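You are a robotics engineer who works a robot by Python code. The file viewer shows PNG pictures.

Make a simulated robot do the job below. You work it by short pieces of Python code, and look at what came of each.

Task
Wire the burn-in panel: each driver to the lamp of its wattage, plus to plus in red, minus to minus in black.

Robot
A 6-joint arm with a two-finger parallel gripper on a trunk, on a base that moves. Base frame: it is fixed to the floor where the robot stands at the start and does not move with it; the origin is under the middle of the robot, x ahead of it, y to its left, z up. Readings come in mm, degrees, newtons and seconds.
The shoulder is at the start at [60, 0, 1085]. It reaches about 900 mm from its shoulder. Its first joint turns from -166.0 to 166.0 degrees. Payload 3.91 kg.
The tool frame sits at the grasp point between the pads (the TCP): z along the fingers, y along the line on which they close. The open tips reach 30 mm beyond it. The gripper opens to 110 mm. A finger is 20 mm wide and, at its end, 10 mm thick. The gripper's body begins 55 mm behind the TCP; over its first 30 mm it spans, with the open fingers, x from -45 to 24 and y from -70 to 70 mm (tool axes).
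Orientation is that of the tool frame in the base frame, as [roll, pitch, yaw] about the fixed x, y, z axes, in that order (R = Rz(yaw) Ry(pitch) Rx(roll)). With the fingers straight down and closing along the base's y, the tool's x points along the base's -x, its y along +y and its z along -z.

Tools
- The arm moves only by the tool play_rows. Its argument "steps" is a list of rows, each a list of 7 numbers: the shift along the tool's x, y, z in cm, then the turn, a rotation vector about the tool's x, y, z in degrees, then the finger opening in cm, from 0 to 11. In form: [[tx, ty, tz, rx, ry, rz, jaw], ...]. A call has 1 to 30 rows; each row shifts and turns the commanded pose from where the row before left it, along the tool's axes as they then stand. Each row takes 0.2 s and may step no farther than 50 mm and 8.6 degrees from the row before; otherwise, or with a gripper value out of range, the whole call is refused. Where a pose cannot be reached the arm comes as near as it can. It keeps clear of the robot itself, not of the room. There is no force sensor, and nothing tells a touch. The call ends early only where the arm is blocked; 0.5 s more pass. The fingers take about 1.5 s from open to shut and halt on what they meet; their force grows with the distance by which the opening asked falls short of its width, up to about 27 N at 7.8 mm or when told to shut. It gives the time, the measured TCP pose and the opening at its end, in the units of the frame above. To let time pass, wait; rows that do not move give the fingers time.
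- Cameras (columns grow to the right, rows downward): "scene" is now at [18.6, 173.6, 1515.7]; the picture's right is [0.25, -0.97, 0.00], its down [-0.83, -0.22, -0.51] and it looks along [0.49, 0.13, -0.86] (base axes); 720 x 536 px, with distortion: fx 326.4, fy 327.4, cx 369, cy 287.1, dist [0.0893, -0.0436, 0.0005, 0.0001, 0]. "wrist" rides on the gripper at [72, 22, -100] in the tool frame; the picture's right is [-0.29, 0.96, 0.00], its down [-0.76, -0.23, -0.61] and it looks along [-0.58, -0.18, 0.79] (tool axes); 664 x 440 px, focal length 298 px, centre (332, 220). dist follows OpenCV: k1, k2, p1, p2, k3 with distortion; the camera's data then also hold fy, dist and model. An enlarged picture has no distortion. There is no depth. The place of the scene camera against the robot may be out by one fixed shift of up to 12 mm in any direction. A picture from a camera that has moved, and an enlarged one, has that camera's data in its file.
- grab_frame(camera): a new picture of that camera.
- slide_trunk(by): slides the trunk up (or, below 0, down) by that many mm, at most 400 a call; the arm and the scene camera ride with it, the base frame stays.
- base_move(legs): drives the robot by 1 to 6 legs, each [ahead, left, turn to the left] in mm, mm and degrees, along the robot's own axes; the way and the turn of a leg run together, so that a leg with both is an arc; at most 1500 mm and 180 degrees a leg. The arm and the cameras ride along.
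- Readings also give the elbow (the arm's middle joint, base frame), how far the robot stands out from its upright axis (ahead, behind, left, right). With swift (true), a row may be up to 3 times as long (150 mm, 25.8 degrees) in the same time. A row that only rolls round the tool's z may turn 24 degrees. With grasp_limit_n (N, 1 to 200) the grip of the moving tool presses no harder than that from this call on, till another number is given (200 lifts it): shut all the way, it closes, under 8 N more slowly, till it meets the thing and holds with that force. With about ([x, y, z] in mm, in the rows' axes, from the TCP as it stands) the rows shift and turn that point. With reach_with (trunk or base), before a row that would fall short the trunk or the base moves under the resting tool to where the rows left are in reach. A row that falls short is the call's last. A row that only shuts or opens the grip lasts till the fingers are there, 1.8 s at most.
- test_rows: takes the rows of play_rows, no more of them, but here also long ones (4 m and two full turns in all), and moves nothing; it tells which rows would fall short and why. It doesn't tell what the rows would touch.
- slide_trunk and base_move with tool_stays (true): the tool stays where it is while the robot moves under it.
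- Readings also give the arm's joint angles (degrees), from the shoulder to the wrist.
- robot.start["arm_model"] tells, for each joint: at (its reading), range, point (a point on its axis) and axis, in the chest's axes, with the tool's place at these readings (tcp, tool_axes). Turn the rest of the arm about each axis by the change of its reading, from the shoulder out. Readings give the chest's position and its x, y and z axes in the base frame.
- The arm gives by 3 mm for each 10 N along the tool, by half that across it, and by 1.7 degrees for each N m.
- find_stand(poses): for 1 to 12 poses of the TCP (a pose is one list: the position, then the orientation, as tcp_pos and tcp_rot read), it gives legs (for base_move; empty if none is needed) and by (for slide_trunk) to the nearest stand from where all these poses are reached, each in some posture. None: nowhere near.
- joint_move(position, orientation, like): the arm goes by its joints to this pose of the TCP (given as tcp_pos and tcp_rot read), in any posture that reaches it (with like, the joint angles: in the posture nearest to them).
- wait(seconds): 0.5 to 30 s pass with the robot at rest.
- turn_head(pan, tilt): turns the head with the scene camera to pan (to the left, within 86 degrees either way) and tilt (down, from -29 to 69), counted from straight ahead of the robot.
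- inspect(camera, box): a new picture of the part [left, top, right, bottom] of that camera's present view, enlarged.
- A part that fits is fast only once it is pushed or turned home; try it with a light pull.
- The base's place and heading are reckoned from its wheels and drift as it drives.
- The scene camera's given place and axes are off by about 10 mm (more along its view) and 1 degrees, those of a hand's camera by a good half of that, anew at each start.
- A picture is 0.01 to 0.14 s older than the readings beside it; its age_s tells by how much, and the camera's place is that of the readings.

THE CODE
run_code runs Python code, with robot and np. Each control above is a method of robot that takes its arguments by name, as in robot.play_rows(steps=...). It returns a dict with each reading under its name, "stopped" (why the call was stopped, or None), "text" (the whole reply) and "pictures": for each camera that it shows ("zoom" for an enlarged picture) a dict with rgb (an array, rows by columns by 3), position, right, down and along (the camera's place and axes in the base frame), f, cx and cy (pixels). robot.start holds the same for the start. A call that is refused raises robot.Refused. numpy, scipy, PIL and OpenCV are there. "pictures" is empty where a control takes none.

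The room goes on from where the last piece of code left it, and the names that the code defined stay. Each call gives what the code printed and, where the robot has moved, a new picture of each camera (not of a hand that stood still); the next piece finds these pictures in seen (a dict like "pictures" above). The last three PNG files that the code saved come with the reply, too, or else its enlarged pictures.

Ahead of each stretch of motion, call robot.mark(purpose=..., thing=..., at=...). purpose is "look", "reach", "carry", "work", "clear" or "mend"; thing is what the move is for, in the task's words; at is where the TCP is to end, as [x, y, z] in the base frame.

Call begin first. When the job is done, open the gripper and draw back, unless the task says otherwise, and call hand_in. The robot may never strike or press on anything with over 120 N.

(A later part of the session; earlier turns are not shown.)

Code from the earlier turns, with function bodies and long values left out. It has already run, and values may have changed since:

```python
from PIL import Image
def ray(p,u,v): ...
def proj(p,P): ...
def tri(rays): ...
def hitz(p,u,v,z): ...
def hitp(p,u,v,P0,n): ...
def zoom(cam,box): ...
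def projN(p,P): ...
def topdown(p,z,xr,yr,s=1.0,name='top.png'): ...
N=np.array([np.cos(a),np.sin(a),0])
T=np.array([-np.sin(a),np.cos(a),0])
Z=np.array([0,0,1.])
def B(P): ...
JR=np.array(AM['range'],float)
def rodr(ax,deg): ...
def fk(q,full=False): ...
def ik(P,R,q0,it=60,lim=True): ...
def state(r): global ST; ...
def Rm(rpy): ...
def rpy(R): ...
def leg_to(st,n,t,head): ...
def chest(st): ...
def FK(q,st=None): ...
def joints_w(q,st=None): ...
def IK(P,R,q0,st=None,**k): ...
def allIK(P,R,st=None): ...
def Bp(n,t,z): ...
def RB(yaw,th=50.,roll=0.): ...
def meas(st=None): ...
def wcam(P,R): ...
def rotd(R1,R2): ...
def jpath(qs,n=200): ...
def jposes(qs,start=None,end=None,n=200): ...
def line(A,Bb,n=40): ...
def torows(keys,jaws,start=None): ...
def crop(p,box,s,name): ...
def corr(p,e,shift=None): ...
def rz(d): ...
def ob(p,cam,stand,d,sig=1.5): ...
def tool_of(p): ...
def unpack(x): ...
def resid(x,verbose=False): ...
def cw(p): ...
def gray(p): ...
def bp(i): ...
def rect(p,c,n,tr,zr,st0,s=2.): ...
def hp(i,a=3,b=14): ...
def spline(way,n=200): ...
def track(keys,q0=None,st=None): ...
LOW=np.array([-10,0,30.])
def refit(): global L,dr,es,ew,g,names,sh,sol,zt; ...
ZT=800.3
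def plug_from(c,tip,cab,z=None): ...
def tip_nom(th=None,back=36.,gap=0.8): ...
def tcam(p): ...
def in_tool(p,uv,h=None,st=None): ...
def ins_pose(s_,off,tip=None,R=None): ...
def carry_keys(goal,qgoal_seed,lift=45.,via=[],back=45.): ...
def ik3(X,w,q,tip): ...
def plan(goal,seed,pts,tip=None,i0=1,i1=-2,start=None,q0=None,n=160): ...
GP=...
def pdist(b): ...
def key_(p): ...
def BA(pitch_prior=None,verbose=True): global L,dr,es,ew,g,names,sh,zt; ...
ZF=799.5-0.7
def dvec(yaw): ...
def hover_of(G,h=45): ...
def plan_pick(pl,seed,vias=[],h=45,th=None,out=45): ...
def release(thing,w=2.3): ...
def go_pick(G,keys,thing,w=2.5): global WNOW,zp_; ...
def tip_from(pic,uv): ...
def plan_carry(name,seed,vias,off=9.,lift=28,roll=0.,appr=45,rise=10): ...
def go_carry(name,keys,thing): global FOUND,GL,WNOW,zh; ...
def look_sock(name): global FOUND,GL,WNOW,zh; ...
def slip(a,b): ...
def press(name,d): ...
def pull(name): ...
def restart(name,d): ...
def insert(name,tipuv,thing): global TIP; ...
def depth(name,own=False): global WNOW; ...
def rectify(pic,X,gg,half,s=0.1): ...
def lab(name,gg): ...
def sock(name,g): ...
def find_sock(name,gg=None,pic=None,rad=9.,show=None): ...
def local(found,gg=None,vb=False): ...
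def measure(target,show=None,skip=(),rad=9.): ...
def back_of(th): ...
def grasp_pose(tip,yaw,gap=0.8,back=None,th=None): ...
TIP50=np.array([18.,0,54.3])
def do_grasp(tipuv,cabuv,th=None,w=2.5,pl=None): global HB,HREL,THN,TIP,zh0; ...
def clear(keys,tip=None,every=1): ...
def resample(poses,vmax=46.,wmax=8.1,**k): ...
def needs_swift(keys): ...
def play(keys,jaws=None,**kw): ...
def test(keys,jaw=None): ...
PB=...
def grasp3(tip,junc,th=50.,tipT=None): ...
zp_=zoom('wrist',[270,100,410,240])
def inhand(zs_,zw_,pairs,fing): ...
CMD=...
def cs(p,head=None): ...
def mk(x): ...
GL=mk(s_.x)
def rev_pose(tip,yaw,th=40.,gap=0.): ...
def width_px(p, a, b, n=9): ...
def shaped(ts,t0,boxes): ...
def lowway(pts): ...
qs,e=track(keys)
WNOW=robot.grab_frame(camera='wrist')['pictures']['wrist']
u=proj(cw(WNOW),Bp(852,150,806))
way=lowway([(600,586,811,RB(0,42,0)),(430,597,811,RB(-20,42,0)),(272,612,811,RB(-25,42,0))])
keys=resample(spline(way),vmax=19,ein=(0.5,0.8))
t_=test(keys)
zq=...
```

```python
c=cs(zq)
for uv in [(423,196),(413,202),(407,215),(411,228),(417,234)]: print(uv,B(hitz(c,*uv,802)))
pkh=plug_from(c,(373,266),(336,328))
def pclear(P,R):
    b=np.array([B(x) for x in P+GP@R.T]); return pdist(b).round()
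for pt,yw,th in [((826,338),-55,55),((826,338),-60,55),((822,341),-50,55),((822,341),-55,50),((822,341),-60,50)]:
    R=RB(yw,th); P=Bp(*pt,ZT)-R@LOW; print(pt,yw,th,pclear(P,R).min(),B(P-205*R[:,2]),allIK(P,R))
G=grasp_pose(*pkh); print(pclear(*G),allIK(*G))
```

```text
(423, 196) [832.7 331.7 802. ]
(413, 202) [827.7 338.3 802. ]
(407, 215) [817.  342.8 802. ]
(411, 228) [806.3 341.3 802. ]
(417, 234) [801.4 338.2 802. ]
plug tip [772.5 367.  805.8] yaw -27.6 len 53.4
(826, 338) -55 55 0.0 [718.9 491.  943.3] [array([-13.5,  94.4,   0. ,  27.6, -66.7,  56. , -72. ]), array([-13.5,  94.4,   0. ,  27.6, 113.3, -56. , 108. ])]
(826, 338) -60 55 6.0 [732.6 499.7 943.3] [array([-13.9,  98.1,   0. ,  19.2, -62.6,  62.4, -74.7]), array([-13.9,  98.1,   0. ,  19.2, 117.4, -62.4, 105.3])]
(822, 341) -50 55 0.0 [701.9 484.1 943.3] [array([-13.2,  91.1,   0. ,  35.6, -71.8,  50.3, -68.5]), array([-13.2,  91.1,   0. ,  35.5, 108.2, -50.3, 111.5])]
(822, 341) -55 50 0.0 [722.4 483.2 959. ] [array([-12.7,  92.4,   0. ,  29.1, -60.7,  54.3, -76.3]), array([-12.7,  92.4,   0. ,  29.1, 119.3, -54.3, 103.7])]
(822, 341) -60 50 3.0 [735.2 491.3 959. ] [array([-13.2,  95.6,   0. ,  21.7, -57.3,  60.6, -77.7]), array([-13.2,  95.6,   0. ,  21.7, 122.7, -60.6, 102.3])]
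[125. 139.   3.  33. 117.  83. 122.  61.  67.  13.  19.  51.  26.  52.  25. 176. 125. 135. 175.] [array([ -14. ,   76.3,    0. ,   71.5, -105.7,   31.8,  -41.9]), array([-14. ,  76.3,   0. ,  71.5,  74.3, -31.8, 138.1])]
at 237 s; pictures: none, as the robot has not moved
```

```python
Pd=Bp(322,556,ZT+0.8)-CMD[1]@LOW
robot.mark(purpose='clear',thing='black lead used as the hook',at=[float(v) for v in Pd])
play(resample(spline([tuple(CMD),(Pd+7*Z-6*N+6*T,CMD[1]),(Pd,CMD[1])]),vmax=26),0.0); play([tuple(CMD)],2.5)
Rg=RB(-52,52); LF=np.array([-10,40.,30]); Pg=Bp(822,334,ZT)-Rg@LF
GP2=GP.copy(); GP2[7:11,1]=np.sign(GP2[7:11,1])*50; GP2=np.vstack([GP2,[(10,55,0),(-10,55,0),(10,58,-45),(-10,58,-45)]])
b=np.array([B(x) for x in Pg+GP2@Rg.T]); print(pdist(b).round(),b[:,0].max(),allIK(Pg,Rg))
H=(Pg+42*Z+14*T-6*N,Rg)
poses,qs=plan(H,[-14,90,0,28,-60,58,-75],[B(CMD[0]+CMD[1]@LOW+40*Z),(520,540,900),(740,450,885),B(H[0]+Rg@LOW)+[-22,18,12]],tip=LOW)
keys=resample(poses,vmax=42,wmax=7.8); clear(keys,LOW,2); t_=test(keys); print(len(keys),t_)
```

```text
t 239.1 tcp [311.2 560.4 830.6] err [ 0.7 -0.9  0.5] rot 0.55 grip 10.9 q [-72.9, 66.2, 0.0, 114.4, -82.9, 41.9, 0.6] chest z 1145.1
t 239.6 tcp [312.7 560.  829.3] err [ 2.1 -1.3 -0.8] rot 0.56 grip 24.6 q [-72.9, 66.3, 0.0, 114.4, -82.9, 42.0, 0.7] chest z 1145.1
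[131. 139.  11.  35. 122.  91. 131. 114. 111.  29.  21.  53.  27.  54.  29. 181. 137. 131. 187.  10.   4.  19.  29.] 900.5017488686083 [array([-13.7,  99.4,   0. ,  14.3, -58.8,  57.1, -84.2]), array([-13.7,  99.4,   0. ,  14.2, 121.2, -57.1,  95.8])]
q from [-73.1  66.4   0.  114.  -82.3  41.9   0.6] to [-15.   91.9   0.   22.8 -59.2  57.5 -82.4] ik err 0.0 limit margin 20.8
tip [322. 556. 819.] tilt 42 hand: over bench 19, from panel 395 | arm axis: panel 506 plugs 703 [-80.  42.  -2.]
tip [360. 554. 872.] tilt 43 hand: over bench 72, from panel 362 | arm axis: panel 475 plugs 692 [-75.  45. -15.]
tip [438. 548. 892.] tilt 44 hand: over bench 90, from panel 297 | arm axis: panel 411 plugs 660 [-73.  46. -23.]
tip [518. 540. 900.] tilt 45 hand: over bench 98, from panel 234 | arm axis: panel 351 plugs 631 [-71.  48. -32.]
tip [597. 520. 898.] tilt 47 hand: over bench 96, from panel 173 | arm axis: panel 293 plugs 600 [-69.  50. -43.]
tip [670. 487. 893.] tilt 48 hand: over bench 92, from panel 119 | arm axis: panel 237 plugs 564 [-67.  52. -53.]
tip [742. 449. 885.] tilt 50 hand: over bench 84, from panel 81 | arm axis: panel 192 plugs 530 [-64.  54. -63.]
tip [806. 405. 863.] tilt 51 hand: over bench 63, from panel 38 | arm axis: panel 154 plugs 493 [-62.  56. -74.]
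tip [842. 377. 846.] tilt 52 hand: over bench 45, from panel 30 | arm axis: panel 127 plugs 470 [-60.  57. -81.]
tip [848. 373. 842.] tilt 52 hand: over bench 42, from panel 25 | arm axis: panel 122 plugs 466 [-59.  58. -82.]
18 every row is in reach
at 240 s; pictures: scene, wrist
```

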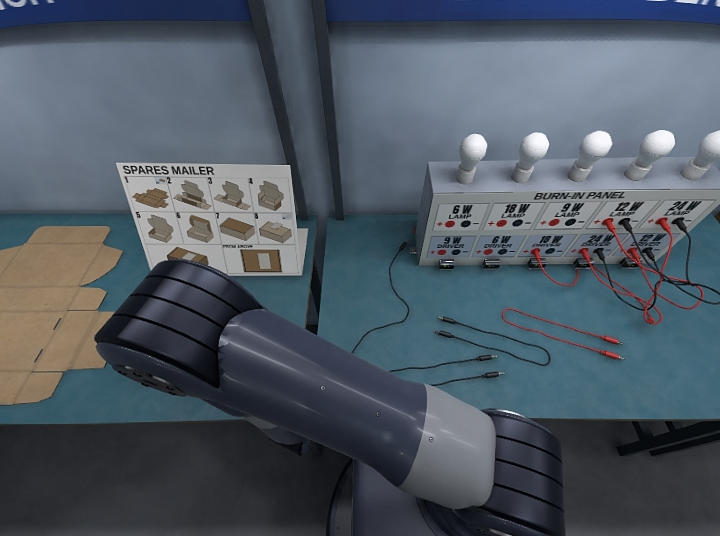

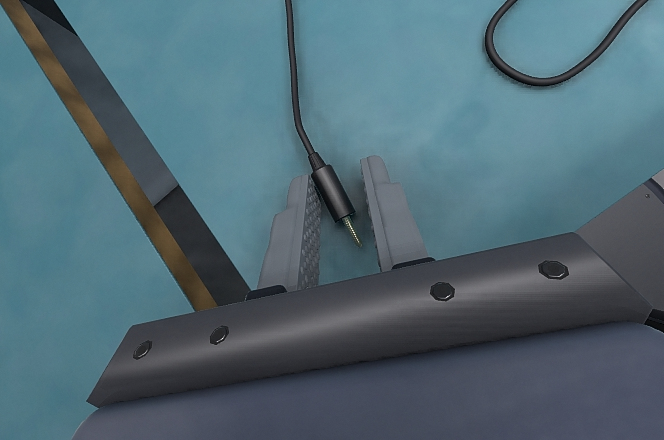

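```python
print(test(keys+[(Pg,Rg)]))
robot.mark(purpose='reach',thing='red lead from behind the panel',at=[float(v) for v in Pg])
n=len(keys); play(keys,[2.5]*3+list(np.linspace(2.5,7.2,n-7))+[7.2]*4)
WNOW=robot.grab_frame(camera='wrist')['pictures']['wrist']; zw_=zoom('wrist',[330,60,640,300])
```

```text
every row is in reach
t 244.5 tcp [838.4 386.7 868.3] err [ 1.6  0.3 -0.3] rot 0.21 grip 72.3 q [-15.1, 91.6, 0.0, 23.3, -59.7, 57.5, -81.9] chest z 1144.2
at 244 s; pictures: scene, wrist, 737_zoom.png
```

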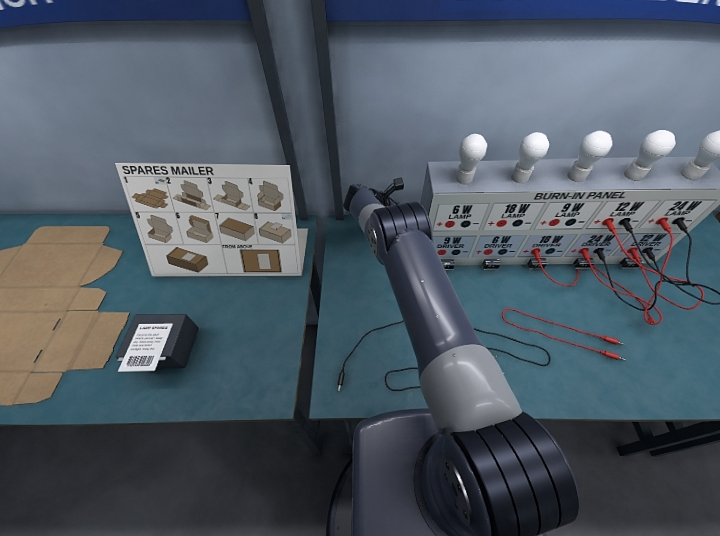

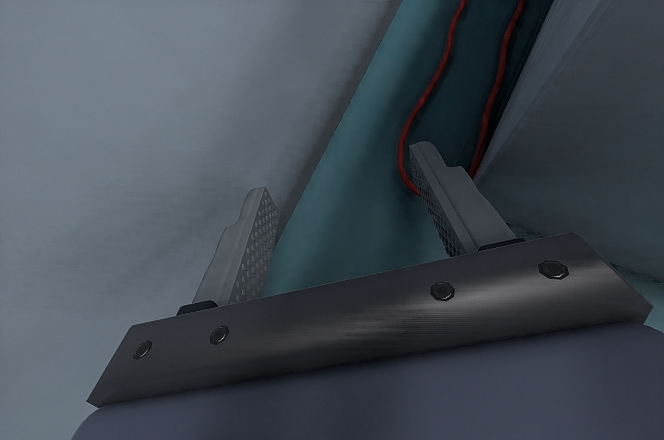

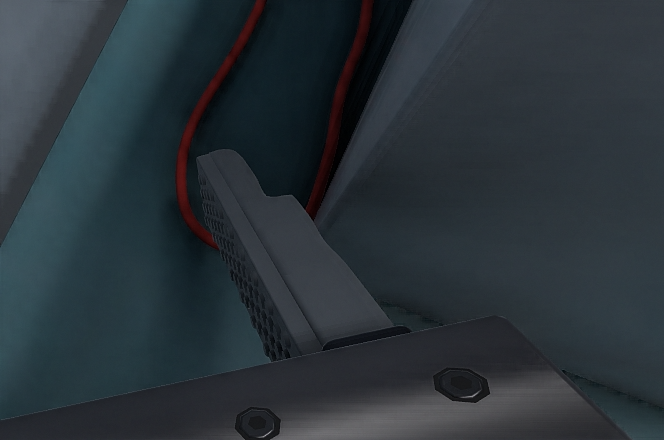

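```python
c=cw(zw_)
for uv in [(258,10),(215,85),(190,130),(181,170),(184,205),(198,230),(215,245),(312,212),(328,160),(340,100),(365,20)]: print(uv,B(hitz(c,*uv,802)))
print('panel back bottom',B(hitz(c,410,10,800)),B(hitz(c,330,190,800)),'side bottom',B(hitz(c,400,308,800)),B(hitz(c,620,392,800)),'edge',B(hitz(c,60,130,800)))
ct=tcam(zw_); print('rail corner',hitp(ct,503,317,np.array([24,0,0.]),np.array([1.,0,0])),hitp(ct,503,317,np.array([0,0,-55.]),np.array([0,0,1.])))
print('finger step',hitp(ct,293,197,np.array([10,0,0.]),np.array([1.,0,0])),'tip outer',hitp(ct,240,155,np.array([10,0,0.]),np.array([1.,0,0])),'base outer',hitp(ct,395,325,np.array([10,0,0.]),np.array([1.,0,0])))
```

```text
(258, 10) [840.3 250.  802. ]
(215, 85) [842.6 284.6 802. ]
(190, 130) [843.7 304.8 802. ]
(181, 170) [840.2 320.7 802. ]
(184, 205) [833.6 332.8 802. ]
(198, 230) [825.3 339.7 802. ]
(215, 245) [817.7 342.6 802. ]
(312, 212) [793.  319.4 802. ]
(328, 160) [795.2 299.5 802. ]
(340, 100) [799.7 276.6 802. ]
(365, 20) [803.2 243.6 802. ]
panel back bottom [790.5 233.8 800. ] [790.5 308.8 800. ] side bottom [756.8 339.3 800. ] [696.6 339.4 800. ] edge [891.6 320.7 800. ]
rail corner [ 24.   54.2 -57.1] [ 21.7  55.9 -55. ]
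finger step [10.  50.8 -0.2] tip outer [10.  46.7 24.6] base outer [ 10.   51.1 -41.7]
at 244 s; pictures: none, as the robot has not moved
```

```python
off=tool_of(WNOW)[0]-CMD[0]; print(B(off))
LF=np.array([-10,36.,30]); Pg=Bp(824.5,333.5,ZT-0.2)-Rg@LF-np.r_[off[:2],0]
keys=resample(spline([tuple(CMD),(Pg+16*Z,Rg),(Pg,Rg)]),vmax=16); print(track(keys)[0][-1])
play(keys,7.2); zw1=zoom('wrist',[330,60,640,300]); Image.fromarray(zw1['rgb']).save('a.png')
print('corner z',(meas()[0]+meas()[1]@LOW)[2])
```

```text
[ 0.9  0.6 -0.2]
[-13.4  97.9   0.   17.2 -59.8  56.1 -82.7]
t 246.0 tcp [843.1 369.  826.6] err [1.9 0.2 0.2] rot 0.22 grip 72.3 q [-13.5, 98.2, 0.0, 16.8, -59.9, 56.3, -82.8] chest z 1144.2
corner z 800.3112382666538
at 246 s; pictures: scene, wrist, a.png
```

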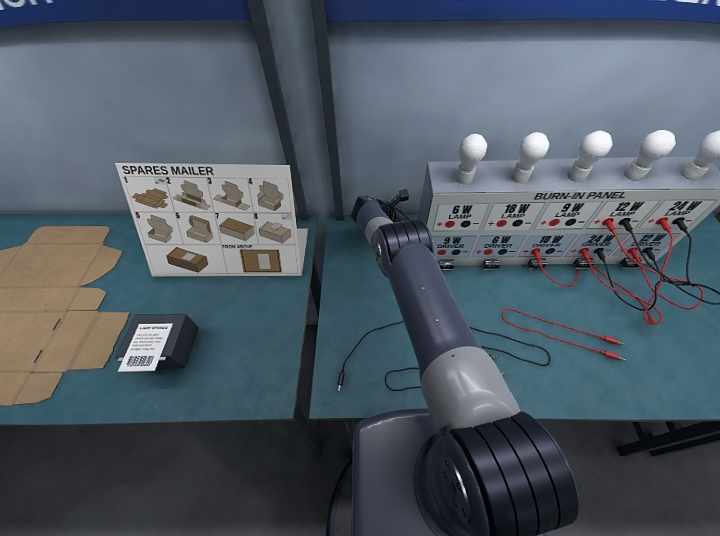

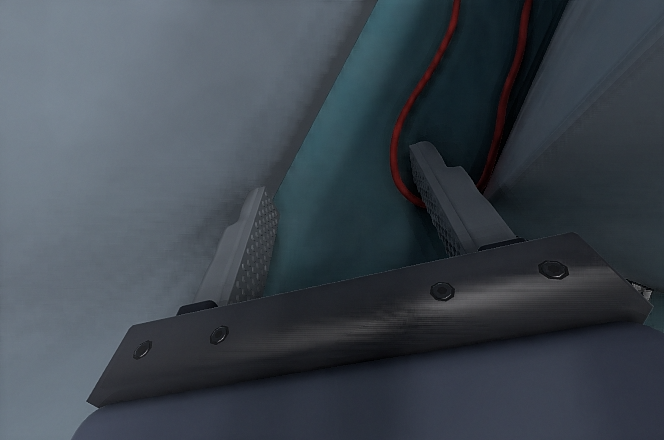

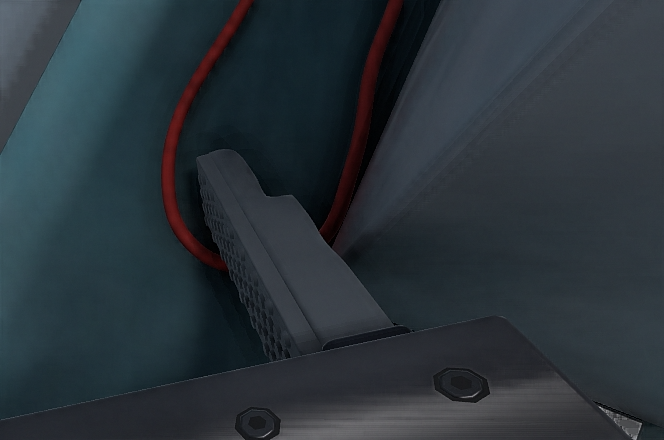

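```python
import inspect as _i
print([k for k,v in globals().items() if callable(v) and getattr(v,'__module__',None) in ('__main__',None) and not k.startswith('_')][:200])
r=robot.grab_frame(camera='wrist')
from PIL import Image
Image.fromarray(r['pictures']['wrist']['rgb']).resize((1328,880)).save('a.png')
r2=robot.grab_frame(camera='scene')
Image.fromarray(r2['pictures']['scene']['rgb']).resize((1440,1072)).save('b.png')
print(r['text'])
print(B(CMD[0]))
```

```text
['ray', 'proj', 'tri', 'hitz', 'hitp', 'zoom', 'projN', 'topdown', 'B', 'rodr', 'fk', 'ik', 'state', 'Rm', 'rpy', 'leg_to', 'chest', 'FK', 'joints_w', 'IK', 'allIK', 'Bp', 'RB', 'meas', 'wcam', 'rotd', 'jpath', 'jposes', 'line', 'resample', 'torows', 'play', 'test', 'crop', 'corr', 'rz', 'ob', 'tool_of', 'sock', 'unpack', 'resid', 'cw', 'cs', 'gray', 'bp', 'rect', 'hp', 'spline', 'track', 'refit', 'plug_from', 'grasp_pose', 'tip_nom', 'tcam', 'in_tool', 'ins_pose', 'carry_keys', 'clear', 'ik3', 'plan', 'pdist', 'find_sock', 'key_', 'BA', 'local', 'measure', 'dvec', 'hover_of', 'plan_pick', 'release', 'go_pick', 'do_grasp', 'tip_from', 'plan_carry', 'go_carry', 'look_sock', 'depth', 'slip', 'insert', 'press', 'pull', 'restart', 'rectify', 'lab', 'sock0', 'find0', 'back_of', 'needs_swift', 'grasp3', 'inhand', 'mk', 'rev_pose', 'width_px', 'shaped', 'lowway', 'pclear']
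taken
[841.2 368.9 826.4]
at 246 s; pictures: a.png, b.png
```

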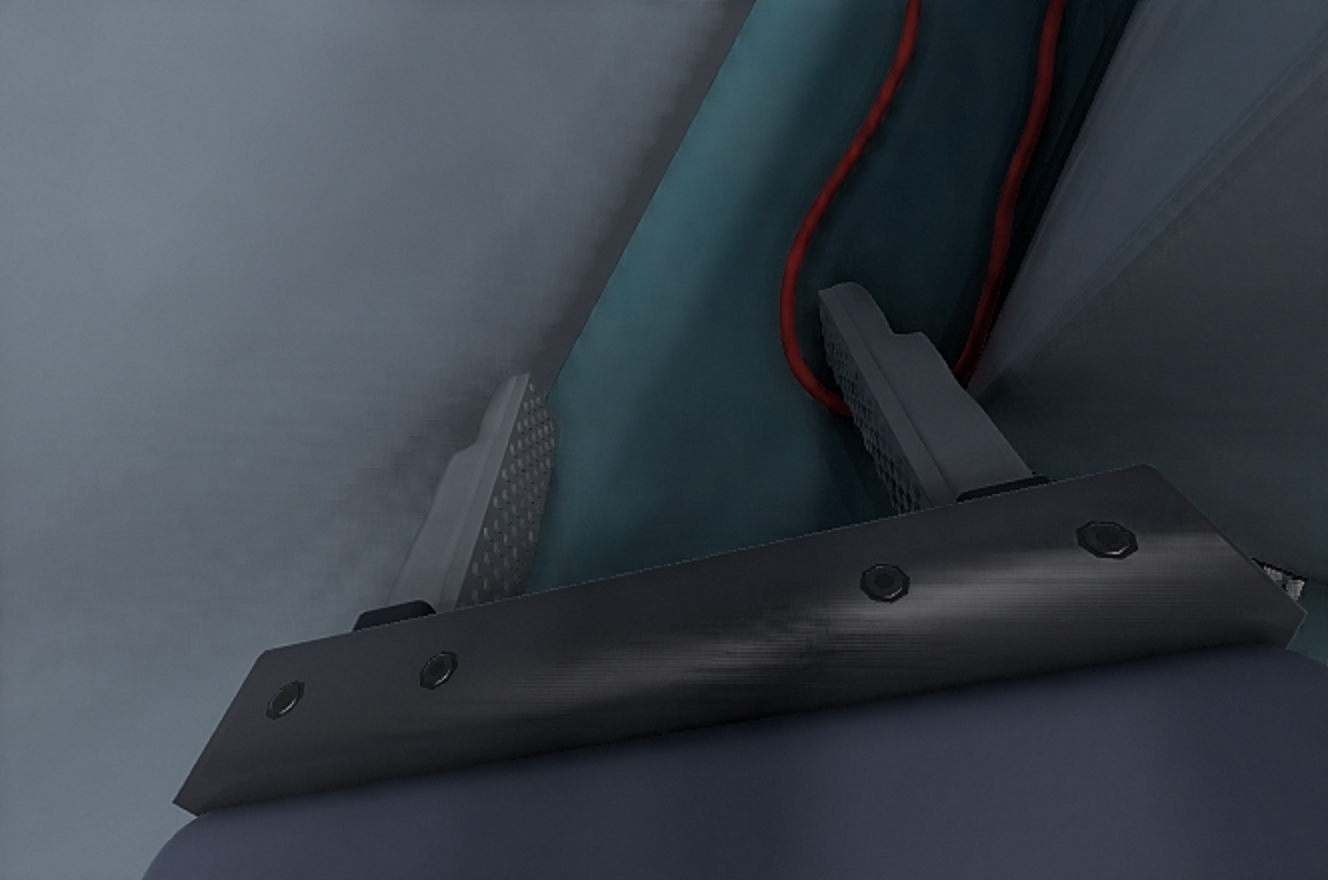

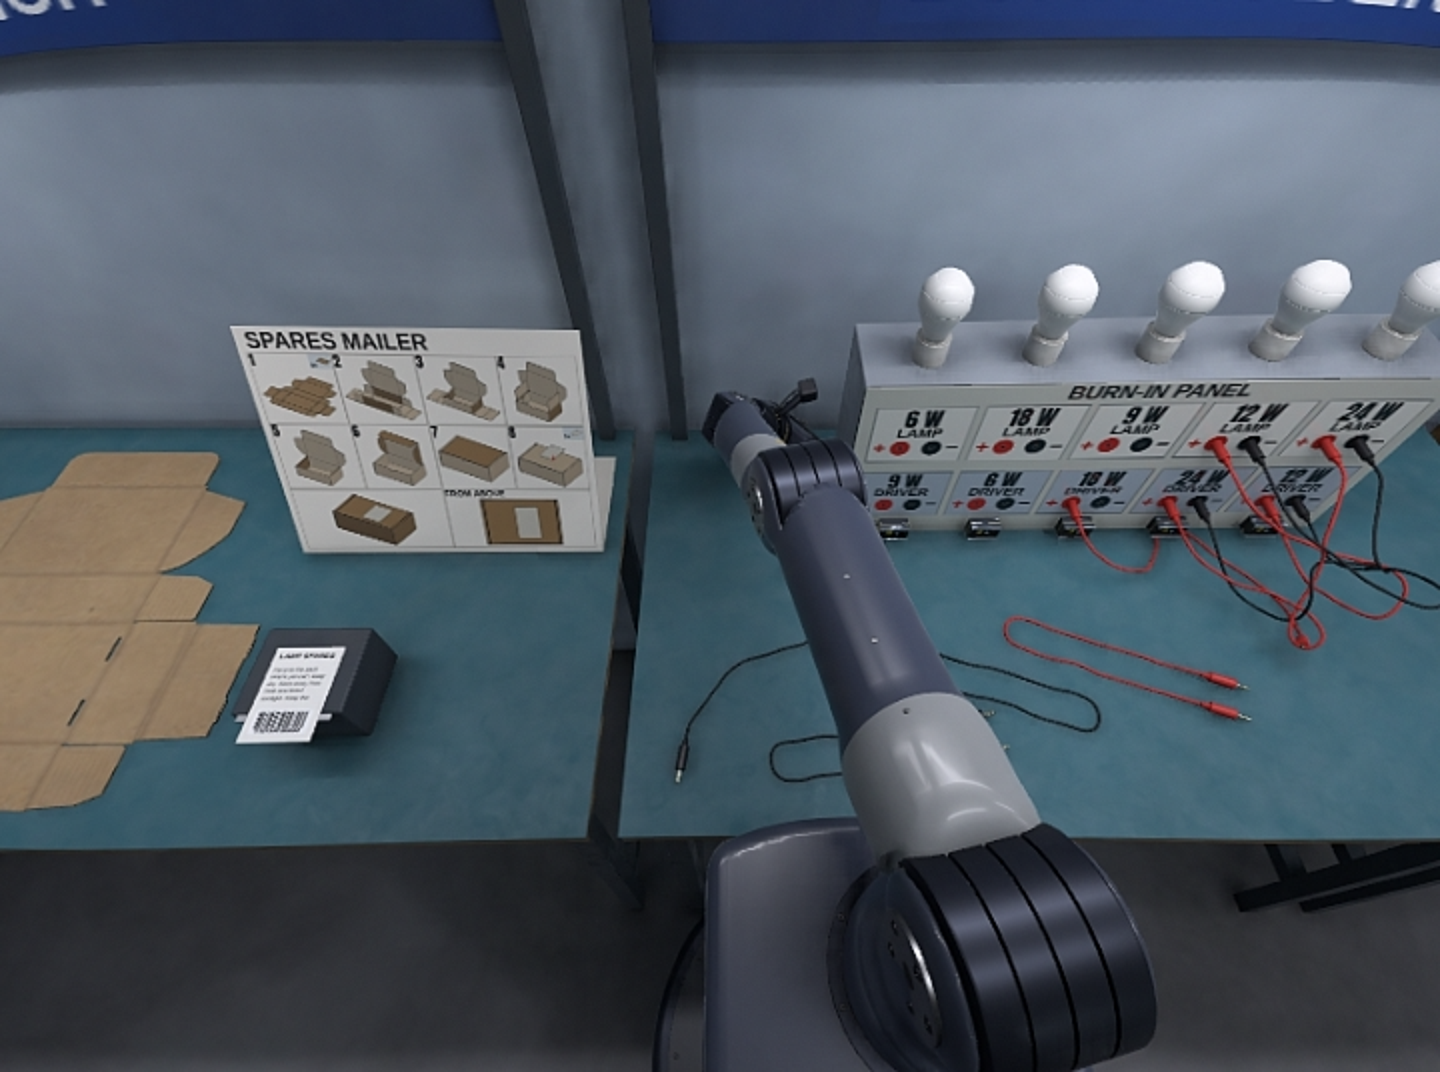

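```python
import inspect as _i
robot.mark(purpose='reach',thing='red lead behind the panel',at=[float(v) for v in CMD[0]])
r=play([tuple(CMD)],0.0)
print(ST.get('text'))
w_=robot.grab_frame(camera='wrist')['pictures']['wrist']
Image.fromarray(np.clip(w_['rgb']*1.5,0,255).astype('uint8')).resize((1328,880)).save('a.png')
```

```text
t 247.4 tcp [841.6 370.  827.6] err [0.4 1.2 1.2] rot 0.38 grip 2.4 q [-13.6, 98.4, 0.0, 16.3, -59.7, 56.6, -83.3] chest z 1144.2
time_s: 247.4
tcp_pos: [585.6, 708.7, 827.6]
tcp_rot: [179.5, -52.2, -24.8]
grip_width: 2.4
joint angles: [-13.6, 98.4, 0.0, 16.3, -59.7, 56.6, -83.3]
elbow: [216.8, 587.5, 1120.9]
joints allow a turn about the tool's z of: [250.0, -90.0]
trunk travel left (down, up): [-584.0, 6.0]
robot x, y, heading: [-117.4, 321.4, 26.9]
stands out: [827.0, 296.0, 296.0, 296.0]
chest position: [-114.6, 326.3, 1144.2]
chest axes: [[0.8928, 0.4504, -0.0015], [-0.4504, 0.8928, -0.0008], [0.0009, 0.0014, 1.0]]
head pan, tilt: [-0.1, 54.9]
at 247 s; pictures: scene, wrist, a.png
```

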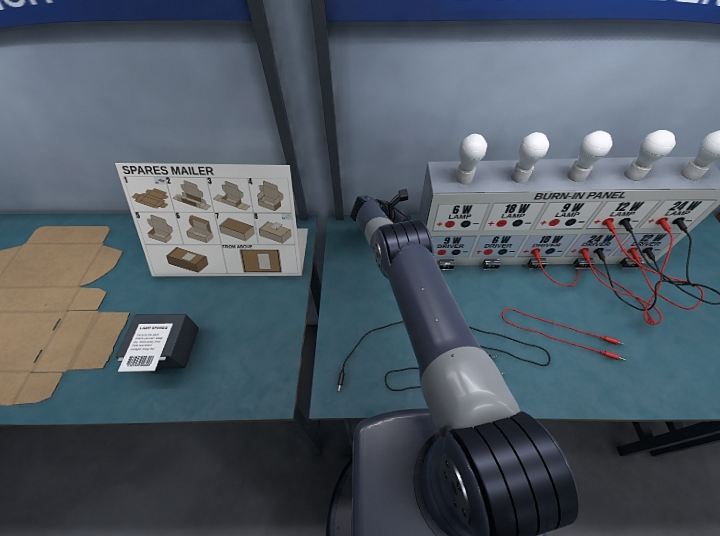

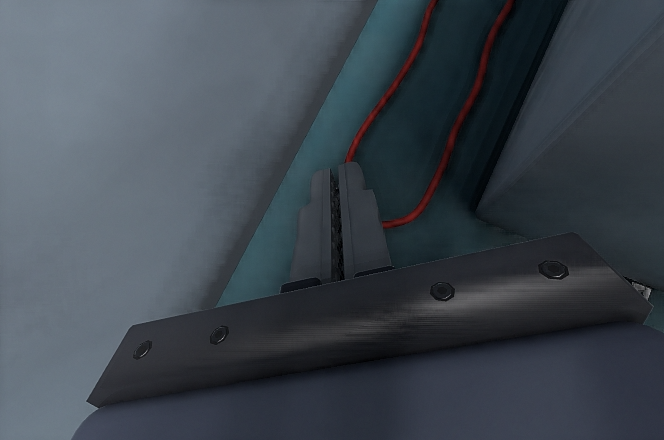

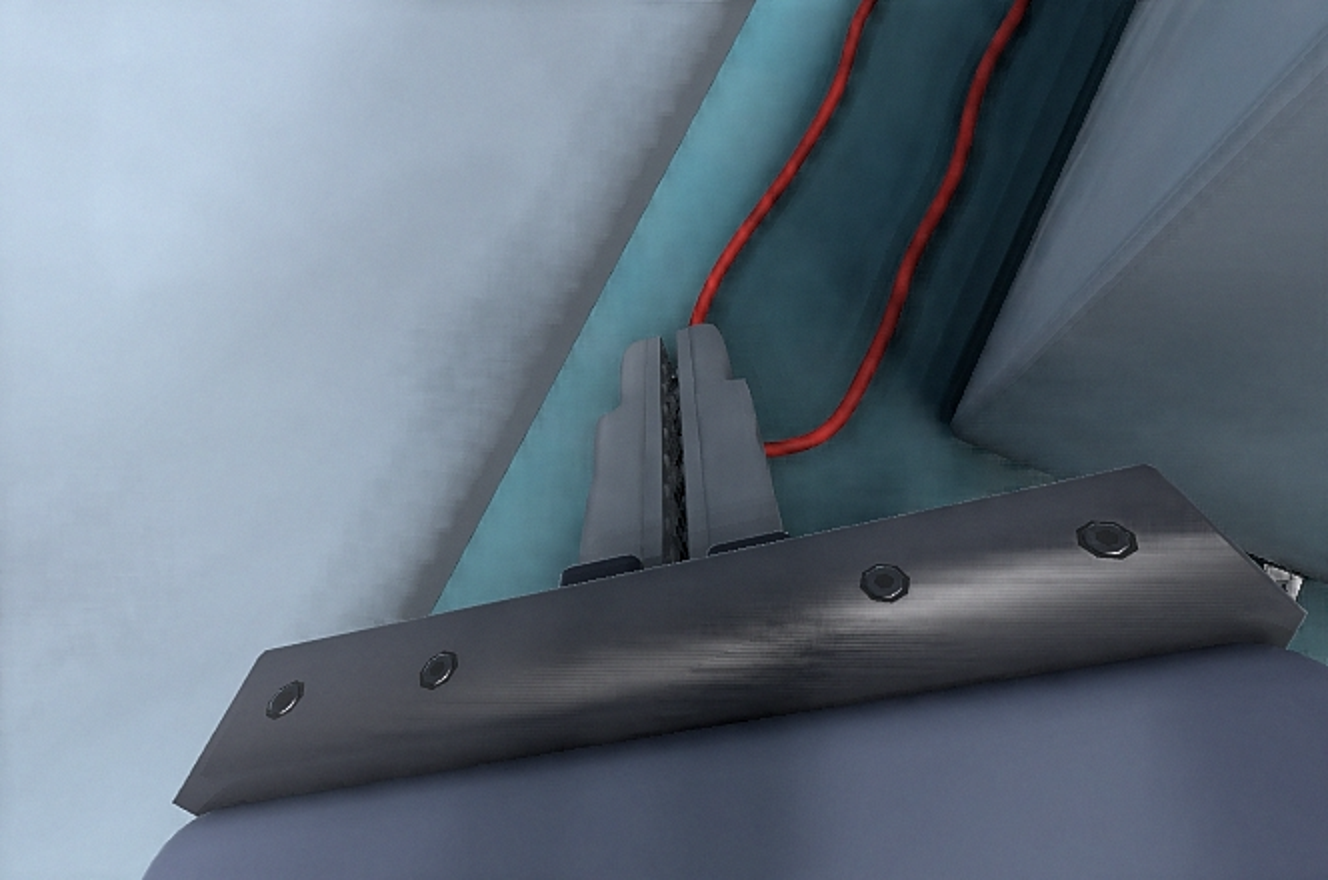

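```python
print('LOW now',B(CMD[0]+CMD[1]@LOW))
way=lowway([(848,368,812,RB(-51,52)),(843,470,815,RB(-27,52)),(830,562,815,RB(-8,52)),(795,594,815,RB(-3,52)),(700,600,815,RB(-3,52)),(510,592,810,RB(-10,52))])
keys=resample(spline(way),vmax=25,wmax=6)
print(len(keys)); clear(keys,LOW,2)
for p,R in keys[::2]:
    b=np.array([B(x) for x in p+GP@R.T]); print('max n %.0f max t %.0f'%(b[:,0].max(),b[:,1].max()),'wrist',B(p-205*R[:,2]).round())
print(test(keys,0.0))
```

```text
LOW now [852.  355.1 800.1]
24
tip [849. 362. 809.] tilt 52 hand: over bench 8, from panel 14 | arm axis: panel 111 plugs 451 [-60.  56. -82.]
tip [846. 404. 814.] tilt 52 hand: over bench 14, from panel 42 | arm axis: panel 140 plugs 475 [-65.  48. -79.]
tip [844. 456. 815.] tilt 52 hand: over bench 15, from panel 78 | arm axis: panel 173 plugs 505 [-71.  39. -78.]
tip [840. 509. 815.] tilt 52 hand: over bench 15, from panel 118 | arm axis: panel 206 plugs 536 [-76.  32. -78.]
tip [830. 561. 815.] tilt 52 hand: over bench 15, from panel 158 | arm axis: panel 233 plugs 564 [-83.  25. -77.]
tip [794. 594. 815.] tilt 52 hand: over bench 15, from panel 186 | arm axis: panel 260 plugs 585 [-96.  23. -64.]
tip [745. 599. 815.] tilt 52 hand: over bench 15, from panel 191 | arm axis: panel 268 plugs 589 [-108.   27.  -48.]
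tip [695. 600. 815.] tilt 52 hand: over bench 15, from panel 194 | arm axis: panel 281 plugs 592 [-116.   31.  -36.]
tip [645. 599. 814.] tilt 52 hand: over bench 14, from panel 209 | arm axis: panel 304 plugs 601 [-117.   36.  -29.]
tip [595. 598. 813.] tilt 52 hand: over bench 13, from panel 234 | arm axis: panel 332 plugs 613 [-116.   41.  -22.]
tip [545. 595. 811.] tilt 52 hand: over bench 11, from panel 256 | arm axis: panel 363 plugs 628 [-114.   45.  -16.]
tip [515. 593. 810.] tilt 52 hand: over bench 10, from panel 269 | arm axis: panel 383 plugs 637 [-112.   47.  -13.]
tip [510. 592. 810.] tilt 52 hand: over bench 10, from panel 272 | arm axis: panel 387 plugs 639 [-111.   48.  -12.]
max n 878 max t 530 wrist [738. 502. 961.]
max n 873 max t 557 wrist [712. 523. 967.]
max n 868 max t 585 wrist [689. 546. 968.]
max n 860 max t 611 wrist [671. 568. 968.]
max n 847 max t 641 wrist [653. 587. 968.]
max n 808 max t 668 wrist [616. 603. 968.]
max n 758 max t 673 wrist [566. 608. 968.]
max n 709 max t 674 wrist [516. 610. 968.]
max n 659 max t 676 wrist [466. 615. 967.]
max n 610 max t 676 wrist [417. 619. 966.]
max n 561 max t 676 wrist [368. 622. 964.]
max n 532 max t 674 wrist [339. 623. 963.]
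every row is in reach
at 247 s; pictures: scene, wrist
```

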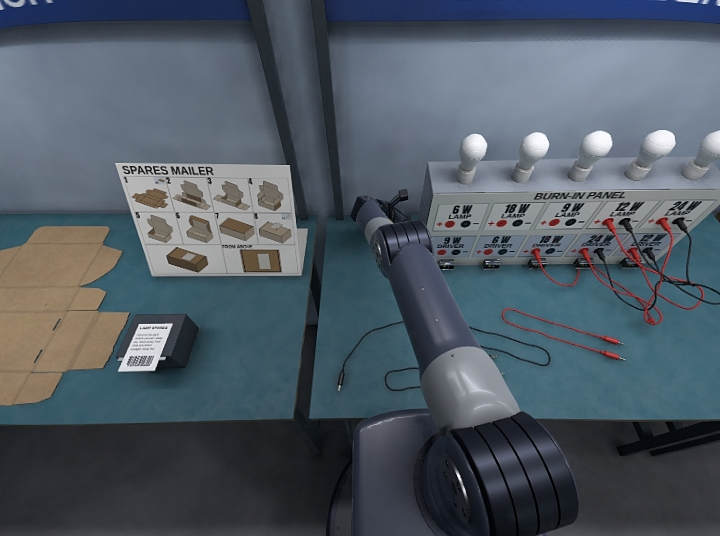

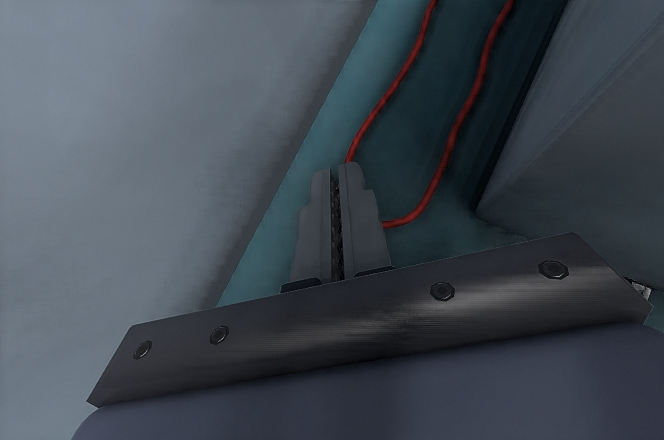

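```python
way=lowway([(848,368,812,RB(-51,52)),(843,465,815,RB(-26,52)),(831,552,815,RB(-6,52)),(797,581,815,RB(0,52)),(700,586,815,RB(0,52)),(510,590,810,RB(-8,52))])
keys=resample(spline(way),vmax=25,wmax=6)
qs,e=track(keys); print(e.max(),qs[:,5].min())
robot.mark(purpose='carry',thing='red lead behind the panel',at=[float(v) for v in keys[-1][0]])
play(keys,0.0)
zs=zoom('scene',[300,190,520,354]); Image.fromarray(zs['rgb']).save('a.png')
```

```text
0.023957657504362153 20.28149764624671
t 252.7 tcp [492.7 591.8 838. ] err [-0.  -0.6  1.7] rot 0.21 grip 2.0 q [-49.8, 69.5, 0.0, 101.2, -115.4, 47.6, -10.8] chest z 1144.0
at 253 s; pictures: scene, wrist, a.png
```

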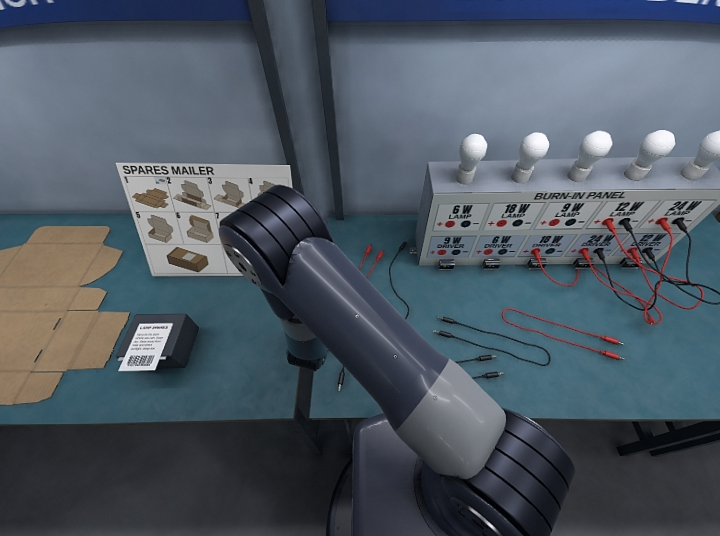

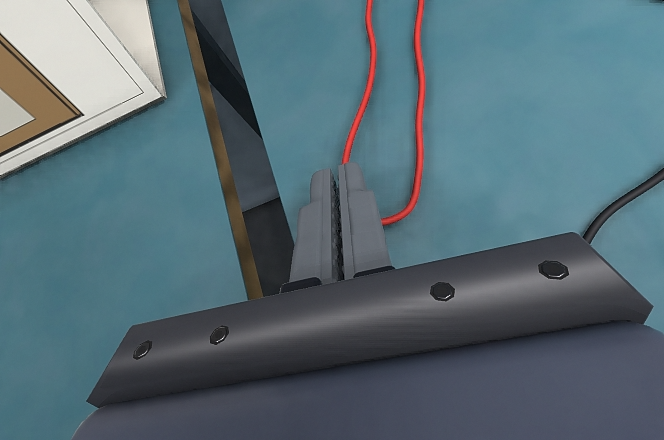

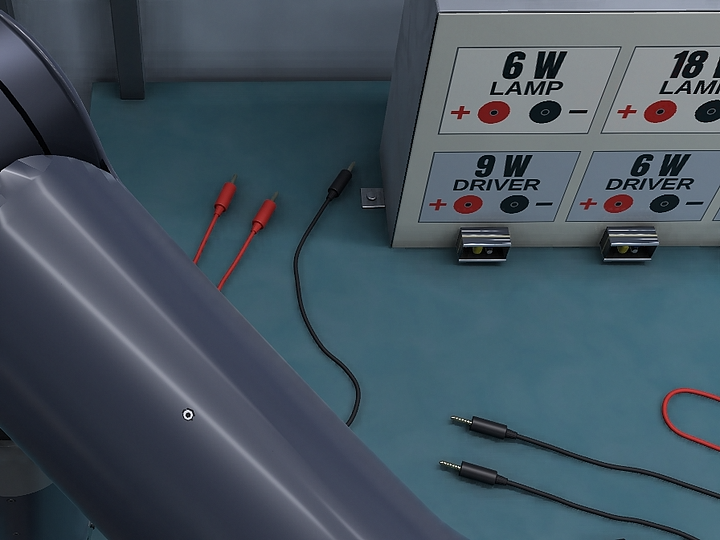

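```python
z1=zoom('scene',[345,230,425,290]); Image.fromarray(z1['rgb']).save('a.png')
z2=zoom('scene',[425,300,525,390]); Image.fromarray(z2['rgb']).save('b.png')
print(z1['rgb'].shape,z2['rgb'].shape)
```

```text
(540, 720, 3) (540, 720, 3)
at 253 s; pictures: a.png, b.png
```

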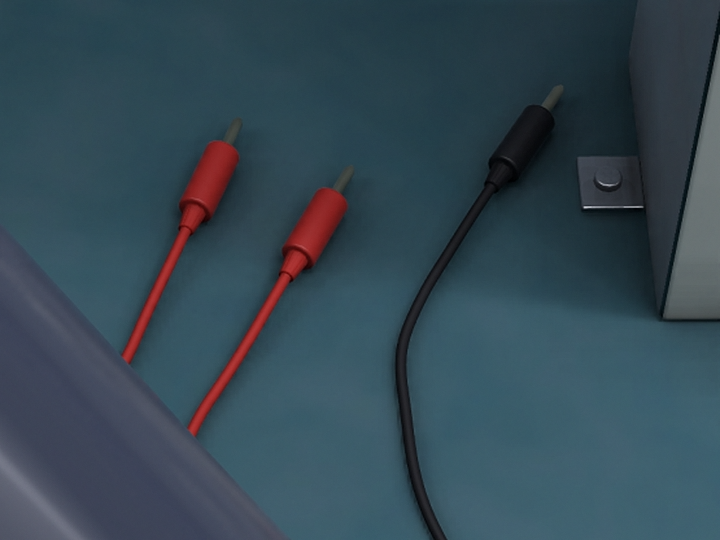

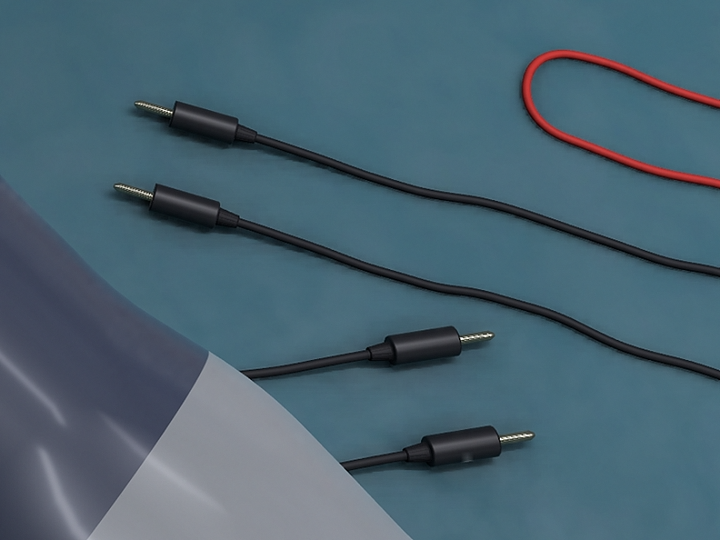

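```python
R5a=plug_from(cs(z1),(240,119),(187,228)); R5b=plug_from(cs(z1),(352,167),(286,277)); K1a=plug_from(cs(z1),(562,86),(491,187))
K3a=plug_from(cs(z2),(134,103),(257,138)); K3b=plug_from(cs(z2),(114,187),(239,221))
K2a=plug_from(cs(z2),(495,335),(369,353)); K2b=plug_from(cs(z2),(535,434),(405,455))
print('sockets')
for nm in ['D1+','D1-','D2+','D2-','D3-','L1+','L1-','L2+','L2-','L3+','L3-']:
    P,R=ins_pose(sock(nm,GL),0,tip=TIP50,R=RB(GL[2],50))
    print(nm,B(sock(nm,GL)).round(),[q[[0,1,3,4,5,6]].round().tolist() for q in allIK(P,R)])
for k,pl in dict(R5a=R5a,R5b=R5b,K1a=K1a,K3a=K3a,K3b=K3b,K2a=K2a,K2b=K2b).items():
    G=grasp_pose(*pl); print(k,pclear(*G),[q[[0,1,3,4,5,6]].round().tolist() for q in allIK(*G)])
print(JR)
```

```text
plug tip [758.  480.1 805.8] yaw -20.9 len 52.9
plug tip [735.5 441.6 805.8] yaw -26.3 len 54.2
plug tip [772.4 365.9 805.8] yaw -31.1 len 54.3
plug tip [491.9 309.2 805.8] yaw 70.8 len 55.1
plug tip [450.5 323.1 805.8] yaw 72.1 len 54.4
plug tip [380.9 173.4 805.8] yaw -82.2 len 54.3
plug tip [338.5 166.9 805.8] yaw -81.5 len 54.7
sockets
D1+ [674. 280. 859.] []
D1- [674. 240. 859.] [[16.0, 62.0, 102.0, -22.0, -34.0, -172.0], [16.0, 62.0, 102.0, 158.0, 34.0, 8.0]]
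D2+ [673. 149. 859.] [[28.0, 63.0, 95.0, -43.0, -32.0, -161.0], [28.0, 63.0, 95.0, 137.0, 32.0, 19.0]]
D2- [673. 109. 859.] [[33.0, 64.0, 91.0, -53.0, -31.0, -154.0], [33.0, 64.0, 91.0, 127.0, 31.0, 26.0]]
D3- [673. -22. 859.] [[45.0, 70.0, 73.0, -86.0, -33.0, -128.0], [45.0, 70.0, 73.0, 94.0, 33.0, 52.0]]
L1+ [674. 280. 970.] [[10.0, 43.0, 108.0, -20.0, -21.0, -167.0], [10.0, 43.0, 108.0, 160.0, 21.0, 13.0]]
L1- [674. 240. 970.] [[16.0, 44.0, 106.0, -34.0, -22.0, -158.0], [16.0, 44.0, 106.0, 146.0, 22.0, 22.0]]
L2+ [673. 149. 970.] [[28.0, 46.0, 99.0, -61.0, -24.0, -140.0], [28.0, 46.0, 99.0, 119.0, 24.0, 40.0]]
L2- [673. 109. 970.] [[33.0, 48.0, 95.0, -72.0, -26.0, -132.0], [33.0, 48.0, 95.0, 108.0, 26.0, 48.0]]
L3+ [673.  19. 970.] [[42.0, 53.0, 83.0, -93.0, -31.0, -116.0], [42.0, 53.0, 83.0, 87.0, 31.0, 64.0]]
L3- [673. -22. 970.] [[45.0, 56.0, 77.0, -101.0, -34.0, -110.0], [45.0, 56.0, 77.0, 79.0, 34.0, 70.0]]
R5a [233. 244. 103. 120. 219. 178. 217. 173. 177. 122. 127. 156. 130. 157. 129. 263. 220. 213. 272.] [[-25.0, 77.0, 70.0, -100.0, 34.0, -45.0], [-25.0, 77.0, 70.0, 80.0, -34.0, 135.0]]
R5b [199. 212.  83. 110. 197. 164. 203. 135. 141.  87.  93. 124. 100. 126. 101. 256. 206. 211. 257.] [[-23.0, 75.0, 75.0, -101.0, 36.0, -39.0], [-23.0, 75.0, 75.0, 79.0, -36.0, 141.0]]
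K1a [126. 142.   7.  38. 123.  88. 128.  60.  67.  14.  21.  54.  30.  56.  30. 181. 131. 140. 181.] [[-15.0, 77.0, 70.0, -99.0, 34.0, -45.0], [-15.0, 77.0, 70.0, 81.0, -34.0, 135.0]]
K3a [273. 283. 141. 151. 253. 206. 239. 214. 218. 163. 167. 196. 170. 196. 168. 260. 241. 208. 293.] [[36.0, 71.0, 94.0, -117.0, -56.0, -162.0], [36.0, 71.0, 94.0, 63.0, 56.0, 18.0]]
K3b [313. 323. 180. 190. 291. 244. 277. 255. 259. 204. 208. 236. 209. 236. 208. 296. 278. 244. 330.] [[38.0, 70.0, 101.0, -116.0, -54.0, -169.0], [38.0, 70.0, 101.0, 64.0, 54.0, 11.0]]
K2a [233. 238. 372. 376. 287. 337. 316. 268. 270. 322. 324. 309. 337. 312. 342. 332. 317. 367. 280.] [[-9.0, 72.0, 118.0, 83.0, -50.0, -168.0], [-9.0, 72.0, 118.0, -97.0, 50.0, 12.0]]
K2b [277. 282. 415. 420. 331. 381. 361. 311. 313. 365. 366. 352. 380. 356. 385. 375. 361. 411. 324.] [[-9.0, 75.0, 124.0, 75.0, -52.0, -156.0], [-9.0, 75.0, 124.0, -105.0, 52.0, 24.0]]
[[-164.  164.]
 [ -84.  118.]
 [   0.    0.]
 [   2.  152.]
 [-164.  164.]
 [-115.  115.]
 [-172.  172.]]
at 253 s; pictures: none, as the robot has not moved
```

```python
for nm in ['D1+','D1-','L1+']:
  for ro in (-30,-20,-10,10,20,30):
    P,R=ins_pose(sock(nm,GL),0,tip=TIP50,R=RB(GL[2],50,ro))
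    print(nm,ro,[q[[0,1,3,4,5,6]].round().tolist() for q in allIK(P,R)])
for uv in [(578,157),(581,207),(643,207),(608,178),(665,318)]:
    print(uv,B(hitz(cs(z1),*uv,ZF+2)))
print(GP)
```

```text
D1+ -30 [[-2.0, 65.0, 103.0, -150.0, 45.0, -45.0], [-2.0, 65.0, 103.0, 30.0, -45.0, 135.0]]
D1+ -20 [[1.0, 63.0, 103.0, -162.0, 40.0, -31.0], [1.0, 63.0, 103.0, 18.0, -40.0, 149.0]]
D1+ -10 [[6.0, 62.0, 104.0, 4.0, -36.0, 166.0]]
D1+ 10 [[14.0, 62.0, 102.0, -29.0, -36.0, -157.0], [14.0, 62.0, 102.0, 151.0, 36.0, 23.0]]
D1+ 20 [[18.0, 63.0, 100.0, -43.0, -40.0, -141.0], [18.0, 63.0, 100.0, 137.0, 40.0, 39.0]]
D1+ 30 [[21.0, 66.0, 98.0, -54.0, -45.0, -127.0], [21.0, 65.0, 98.0, 126.0, 45.0, 53.0]]
D1- -30 [[4.0, 65.0, 102.0, -157.0, 44.0, -43.0], [4.0, 65.0, 103.0, 23.0, -44.0, 137.0]]
D1- -20 [[8.0, 63.0, 103.0, 11.0, -39.0, 151.0]]
D1- -10 [[12.0, 62.0, 103.0, -4.0, -35.0, 169.0]]
D1- 10 [[20.0, 62.0, 100.0, -38.0, -36.0, -153.0], [20.0, 62.0, 100.0, 142.0, 36.0, 27.0]]
D1- 20 [[23.0, 64.0, 98.0, -52.0, -40.0, -136.0], [23.0, 64.0, 98.0, 128.0, 40.0, 44.0]]
D1- 30 [[26.0, 66.0, 95.0, -62.0, -45.0, -123.0], [26.0, 66.0, 95.0, 118.0, 45.0, 57.0]]
L1+ -30 [[-2.0, 46.0, 108.0, 39.0, -34.0, 124.0], [-2.0, 46.0, 108.0, -141.0, 34.0, -56.0]]
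L1+ -20 [[2.0, 44.0, 108.0, -154.0, 27.0, -40.0], [2.0, 44.0, 108.0, 26.0, -27.0, 140.0]]
L1+ -10 [[6.0, 43.0, 108.0, 6.0, -22.0, 163.0]]
L1+ 10 [[14.0, 44.0, 107.0, -43.0, -25.0, -141.0], [14.0, 44.0, 107.0, 137.0, 25.0, 39.0]]
L1+ 20 [[18.0, 45.0, 105.0, -57.0, -31.0, -123.0], [18.0, 45.0, 105.0, 123.0, 31.0, 57.0]]
L1+ 30 [[21.0, 48.0, 103.0, -66.0, -39.0, -111.0], [21.0, 48.0, 103.0, 114.0, 39.0, 69.0]]
(578, 157) [743.6 362.  800.8]
(581, 207) [720.9 362.8 800.8]
(643, 207) [720.6 341.4 800.8]
(608, 178) [733.9 352.4 800.8]
(665, 318) [672.  338.5 800.8]
[[  24.  -70.  -55.]
 [ -24.  -70.  -55.]
 [  24.   70.  -55.]
 [ -24.   70.  -55.]
 [ -45.  -25.  -85.]
 [ -45.   25.  -85.]
 [ -45.    0. -125.]
 [  10.  -27.   30.]
 [ -10.  -27.   30.]
 [  10.   27.   30.]
 [ -10.   27.   30.]
 [  84.    8.  -91.]
 [  84.   36.  -91.]
 [  98.   10. -112.]
 [  98.   40. -112.]
 [ -45.    0. -205.]
 [  45.    0. -205.]
 [   0.   45. -205.]
 [   0.  -45. -205.]]
at 253 s; pictures: none, as the robot has not moved
```

```python
def yawed(pl,dy,c=32.):
    mid=pl[0]-c*dvec(pl[1]); return mid+c*dvec(pl[1]+dy),pl[1]+dy
pl=yawed(K1a,-6)
G,keys=plan_pick(pl,[-15,77,0,70,-99,34,-45],[(570,530,900),(670,435,900)],h=45)
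clear(keys,LOW,2); print(test(keys,2.3)); print(pclear(*G).min())
```

```text
q from [ -49.9   69.6    0.   100.9 -114.9   47.4  -10.9] to [-17.   70.5   0.   71.3 -85.9  38.5 -53.5] ik err 0.0 limit margin 45.2
tip [495. 593. 819.] tilt 52 hand: over bench 18, from panel 281 | arm axis: panel 396 plugs 643 [-113.   48.  -10.]
tip [499. 580. 869.] tilt 52 hand: over bench 69, from panel 269 | arm axis: panel 388 plugs 642 [-106.   47.  -17.]
tip [560. 538. 899.] tilt 53 hand: over bench 98, from panel 201 | arm axis: panel 323 plugs 601 [-101.   45.  -26.]
tip [619. 483. 900.] tilt 52 hand: over bench 100, from panel 126 | arm axis: panel 250 plugs 548 [-95.  43. -36.]
tip [677. 429. 900.] tilt 51 hand: over bench 99, from panel 59 | arm axis: panel 176 plugs 497 [-89.  41. -46.]
tip [731. 393. 877.] tilt 50 hand: over bench 76, from panel 23 | arm axis: panel 123 plugs 458 [-84.  39. -55.]
tip [736. 389. 852.] tilt 50 hand: over bench 52, from panel 19 | arm axis: panel 118 plugs 448 [-86.  38. -53.]
every row is in reach
15.0
at 253 s; pictures: scene, wrist
```

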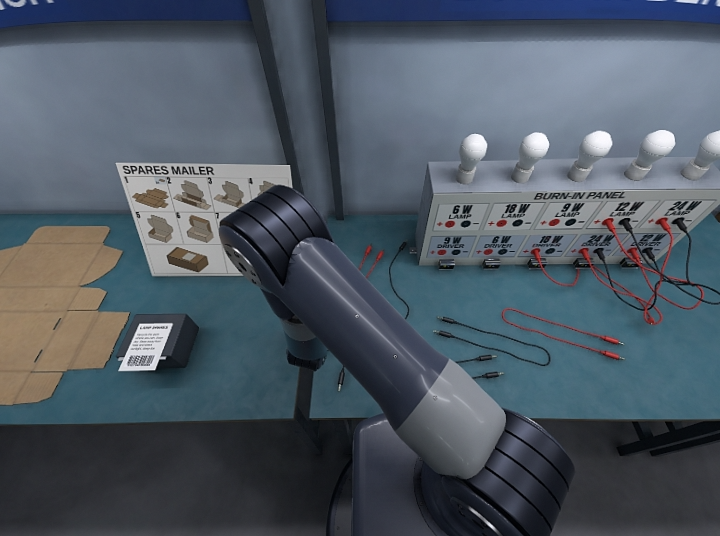

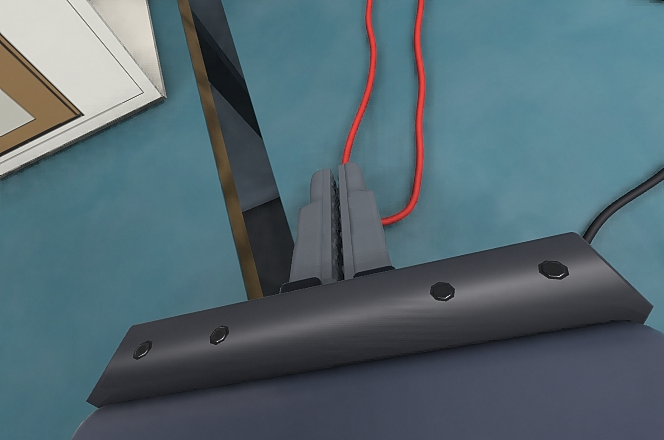

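```python
robot.mark(purpose='clear',thing='red lead',at=[float(v) for v in keys[1][0]])
play([(CMD[0]-4*Z,CMD[1])],2.2)
G,keys=plan_pick(pl,[-15,77,0,70,-99,34,-45],[(570,530,900),(670,435,900)],h=45)
go_pick(G,keys,'black lead for the 9 W driver',w=2.2)
Image.fromarray(np.clip(zp_['rgb']*1.3,0,255).astype('uint8')).save('a.png'); print(PB)
```

```text
t 253.6 tcp [493.5 591.4 832.4] err [ 0.8 -1.   0.1] rot 0.25 grip 22.3 q [-49.7, 70.2, 0.0, 100.8, -115.6, 47.7, -10.4] chest z 1144.0
q from [ -49.9   70.2    0.   100.5 -115.2   47.6  -10.6] to [-17.   70.5   0.   71.3 -85.9  38.5 -53.5] ik err 0.0 limit margin 45.4
t 256.8 tcp [724.5 398.3 879.1] err [ 1.7 -0.9  0.2] rot 0.19 grip 22.3 q [-16.9, 70.6, 0.0, 71.3, -86.2, 38.4, -53.6] chest z 1145.6
[260, 120, 450, 290]
at 257 s; pictures: scene, wrist, a.png
```

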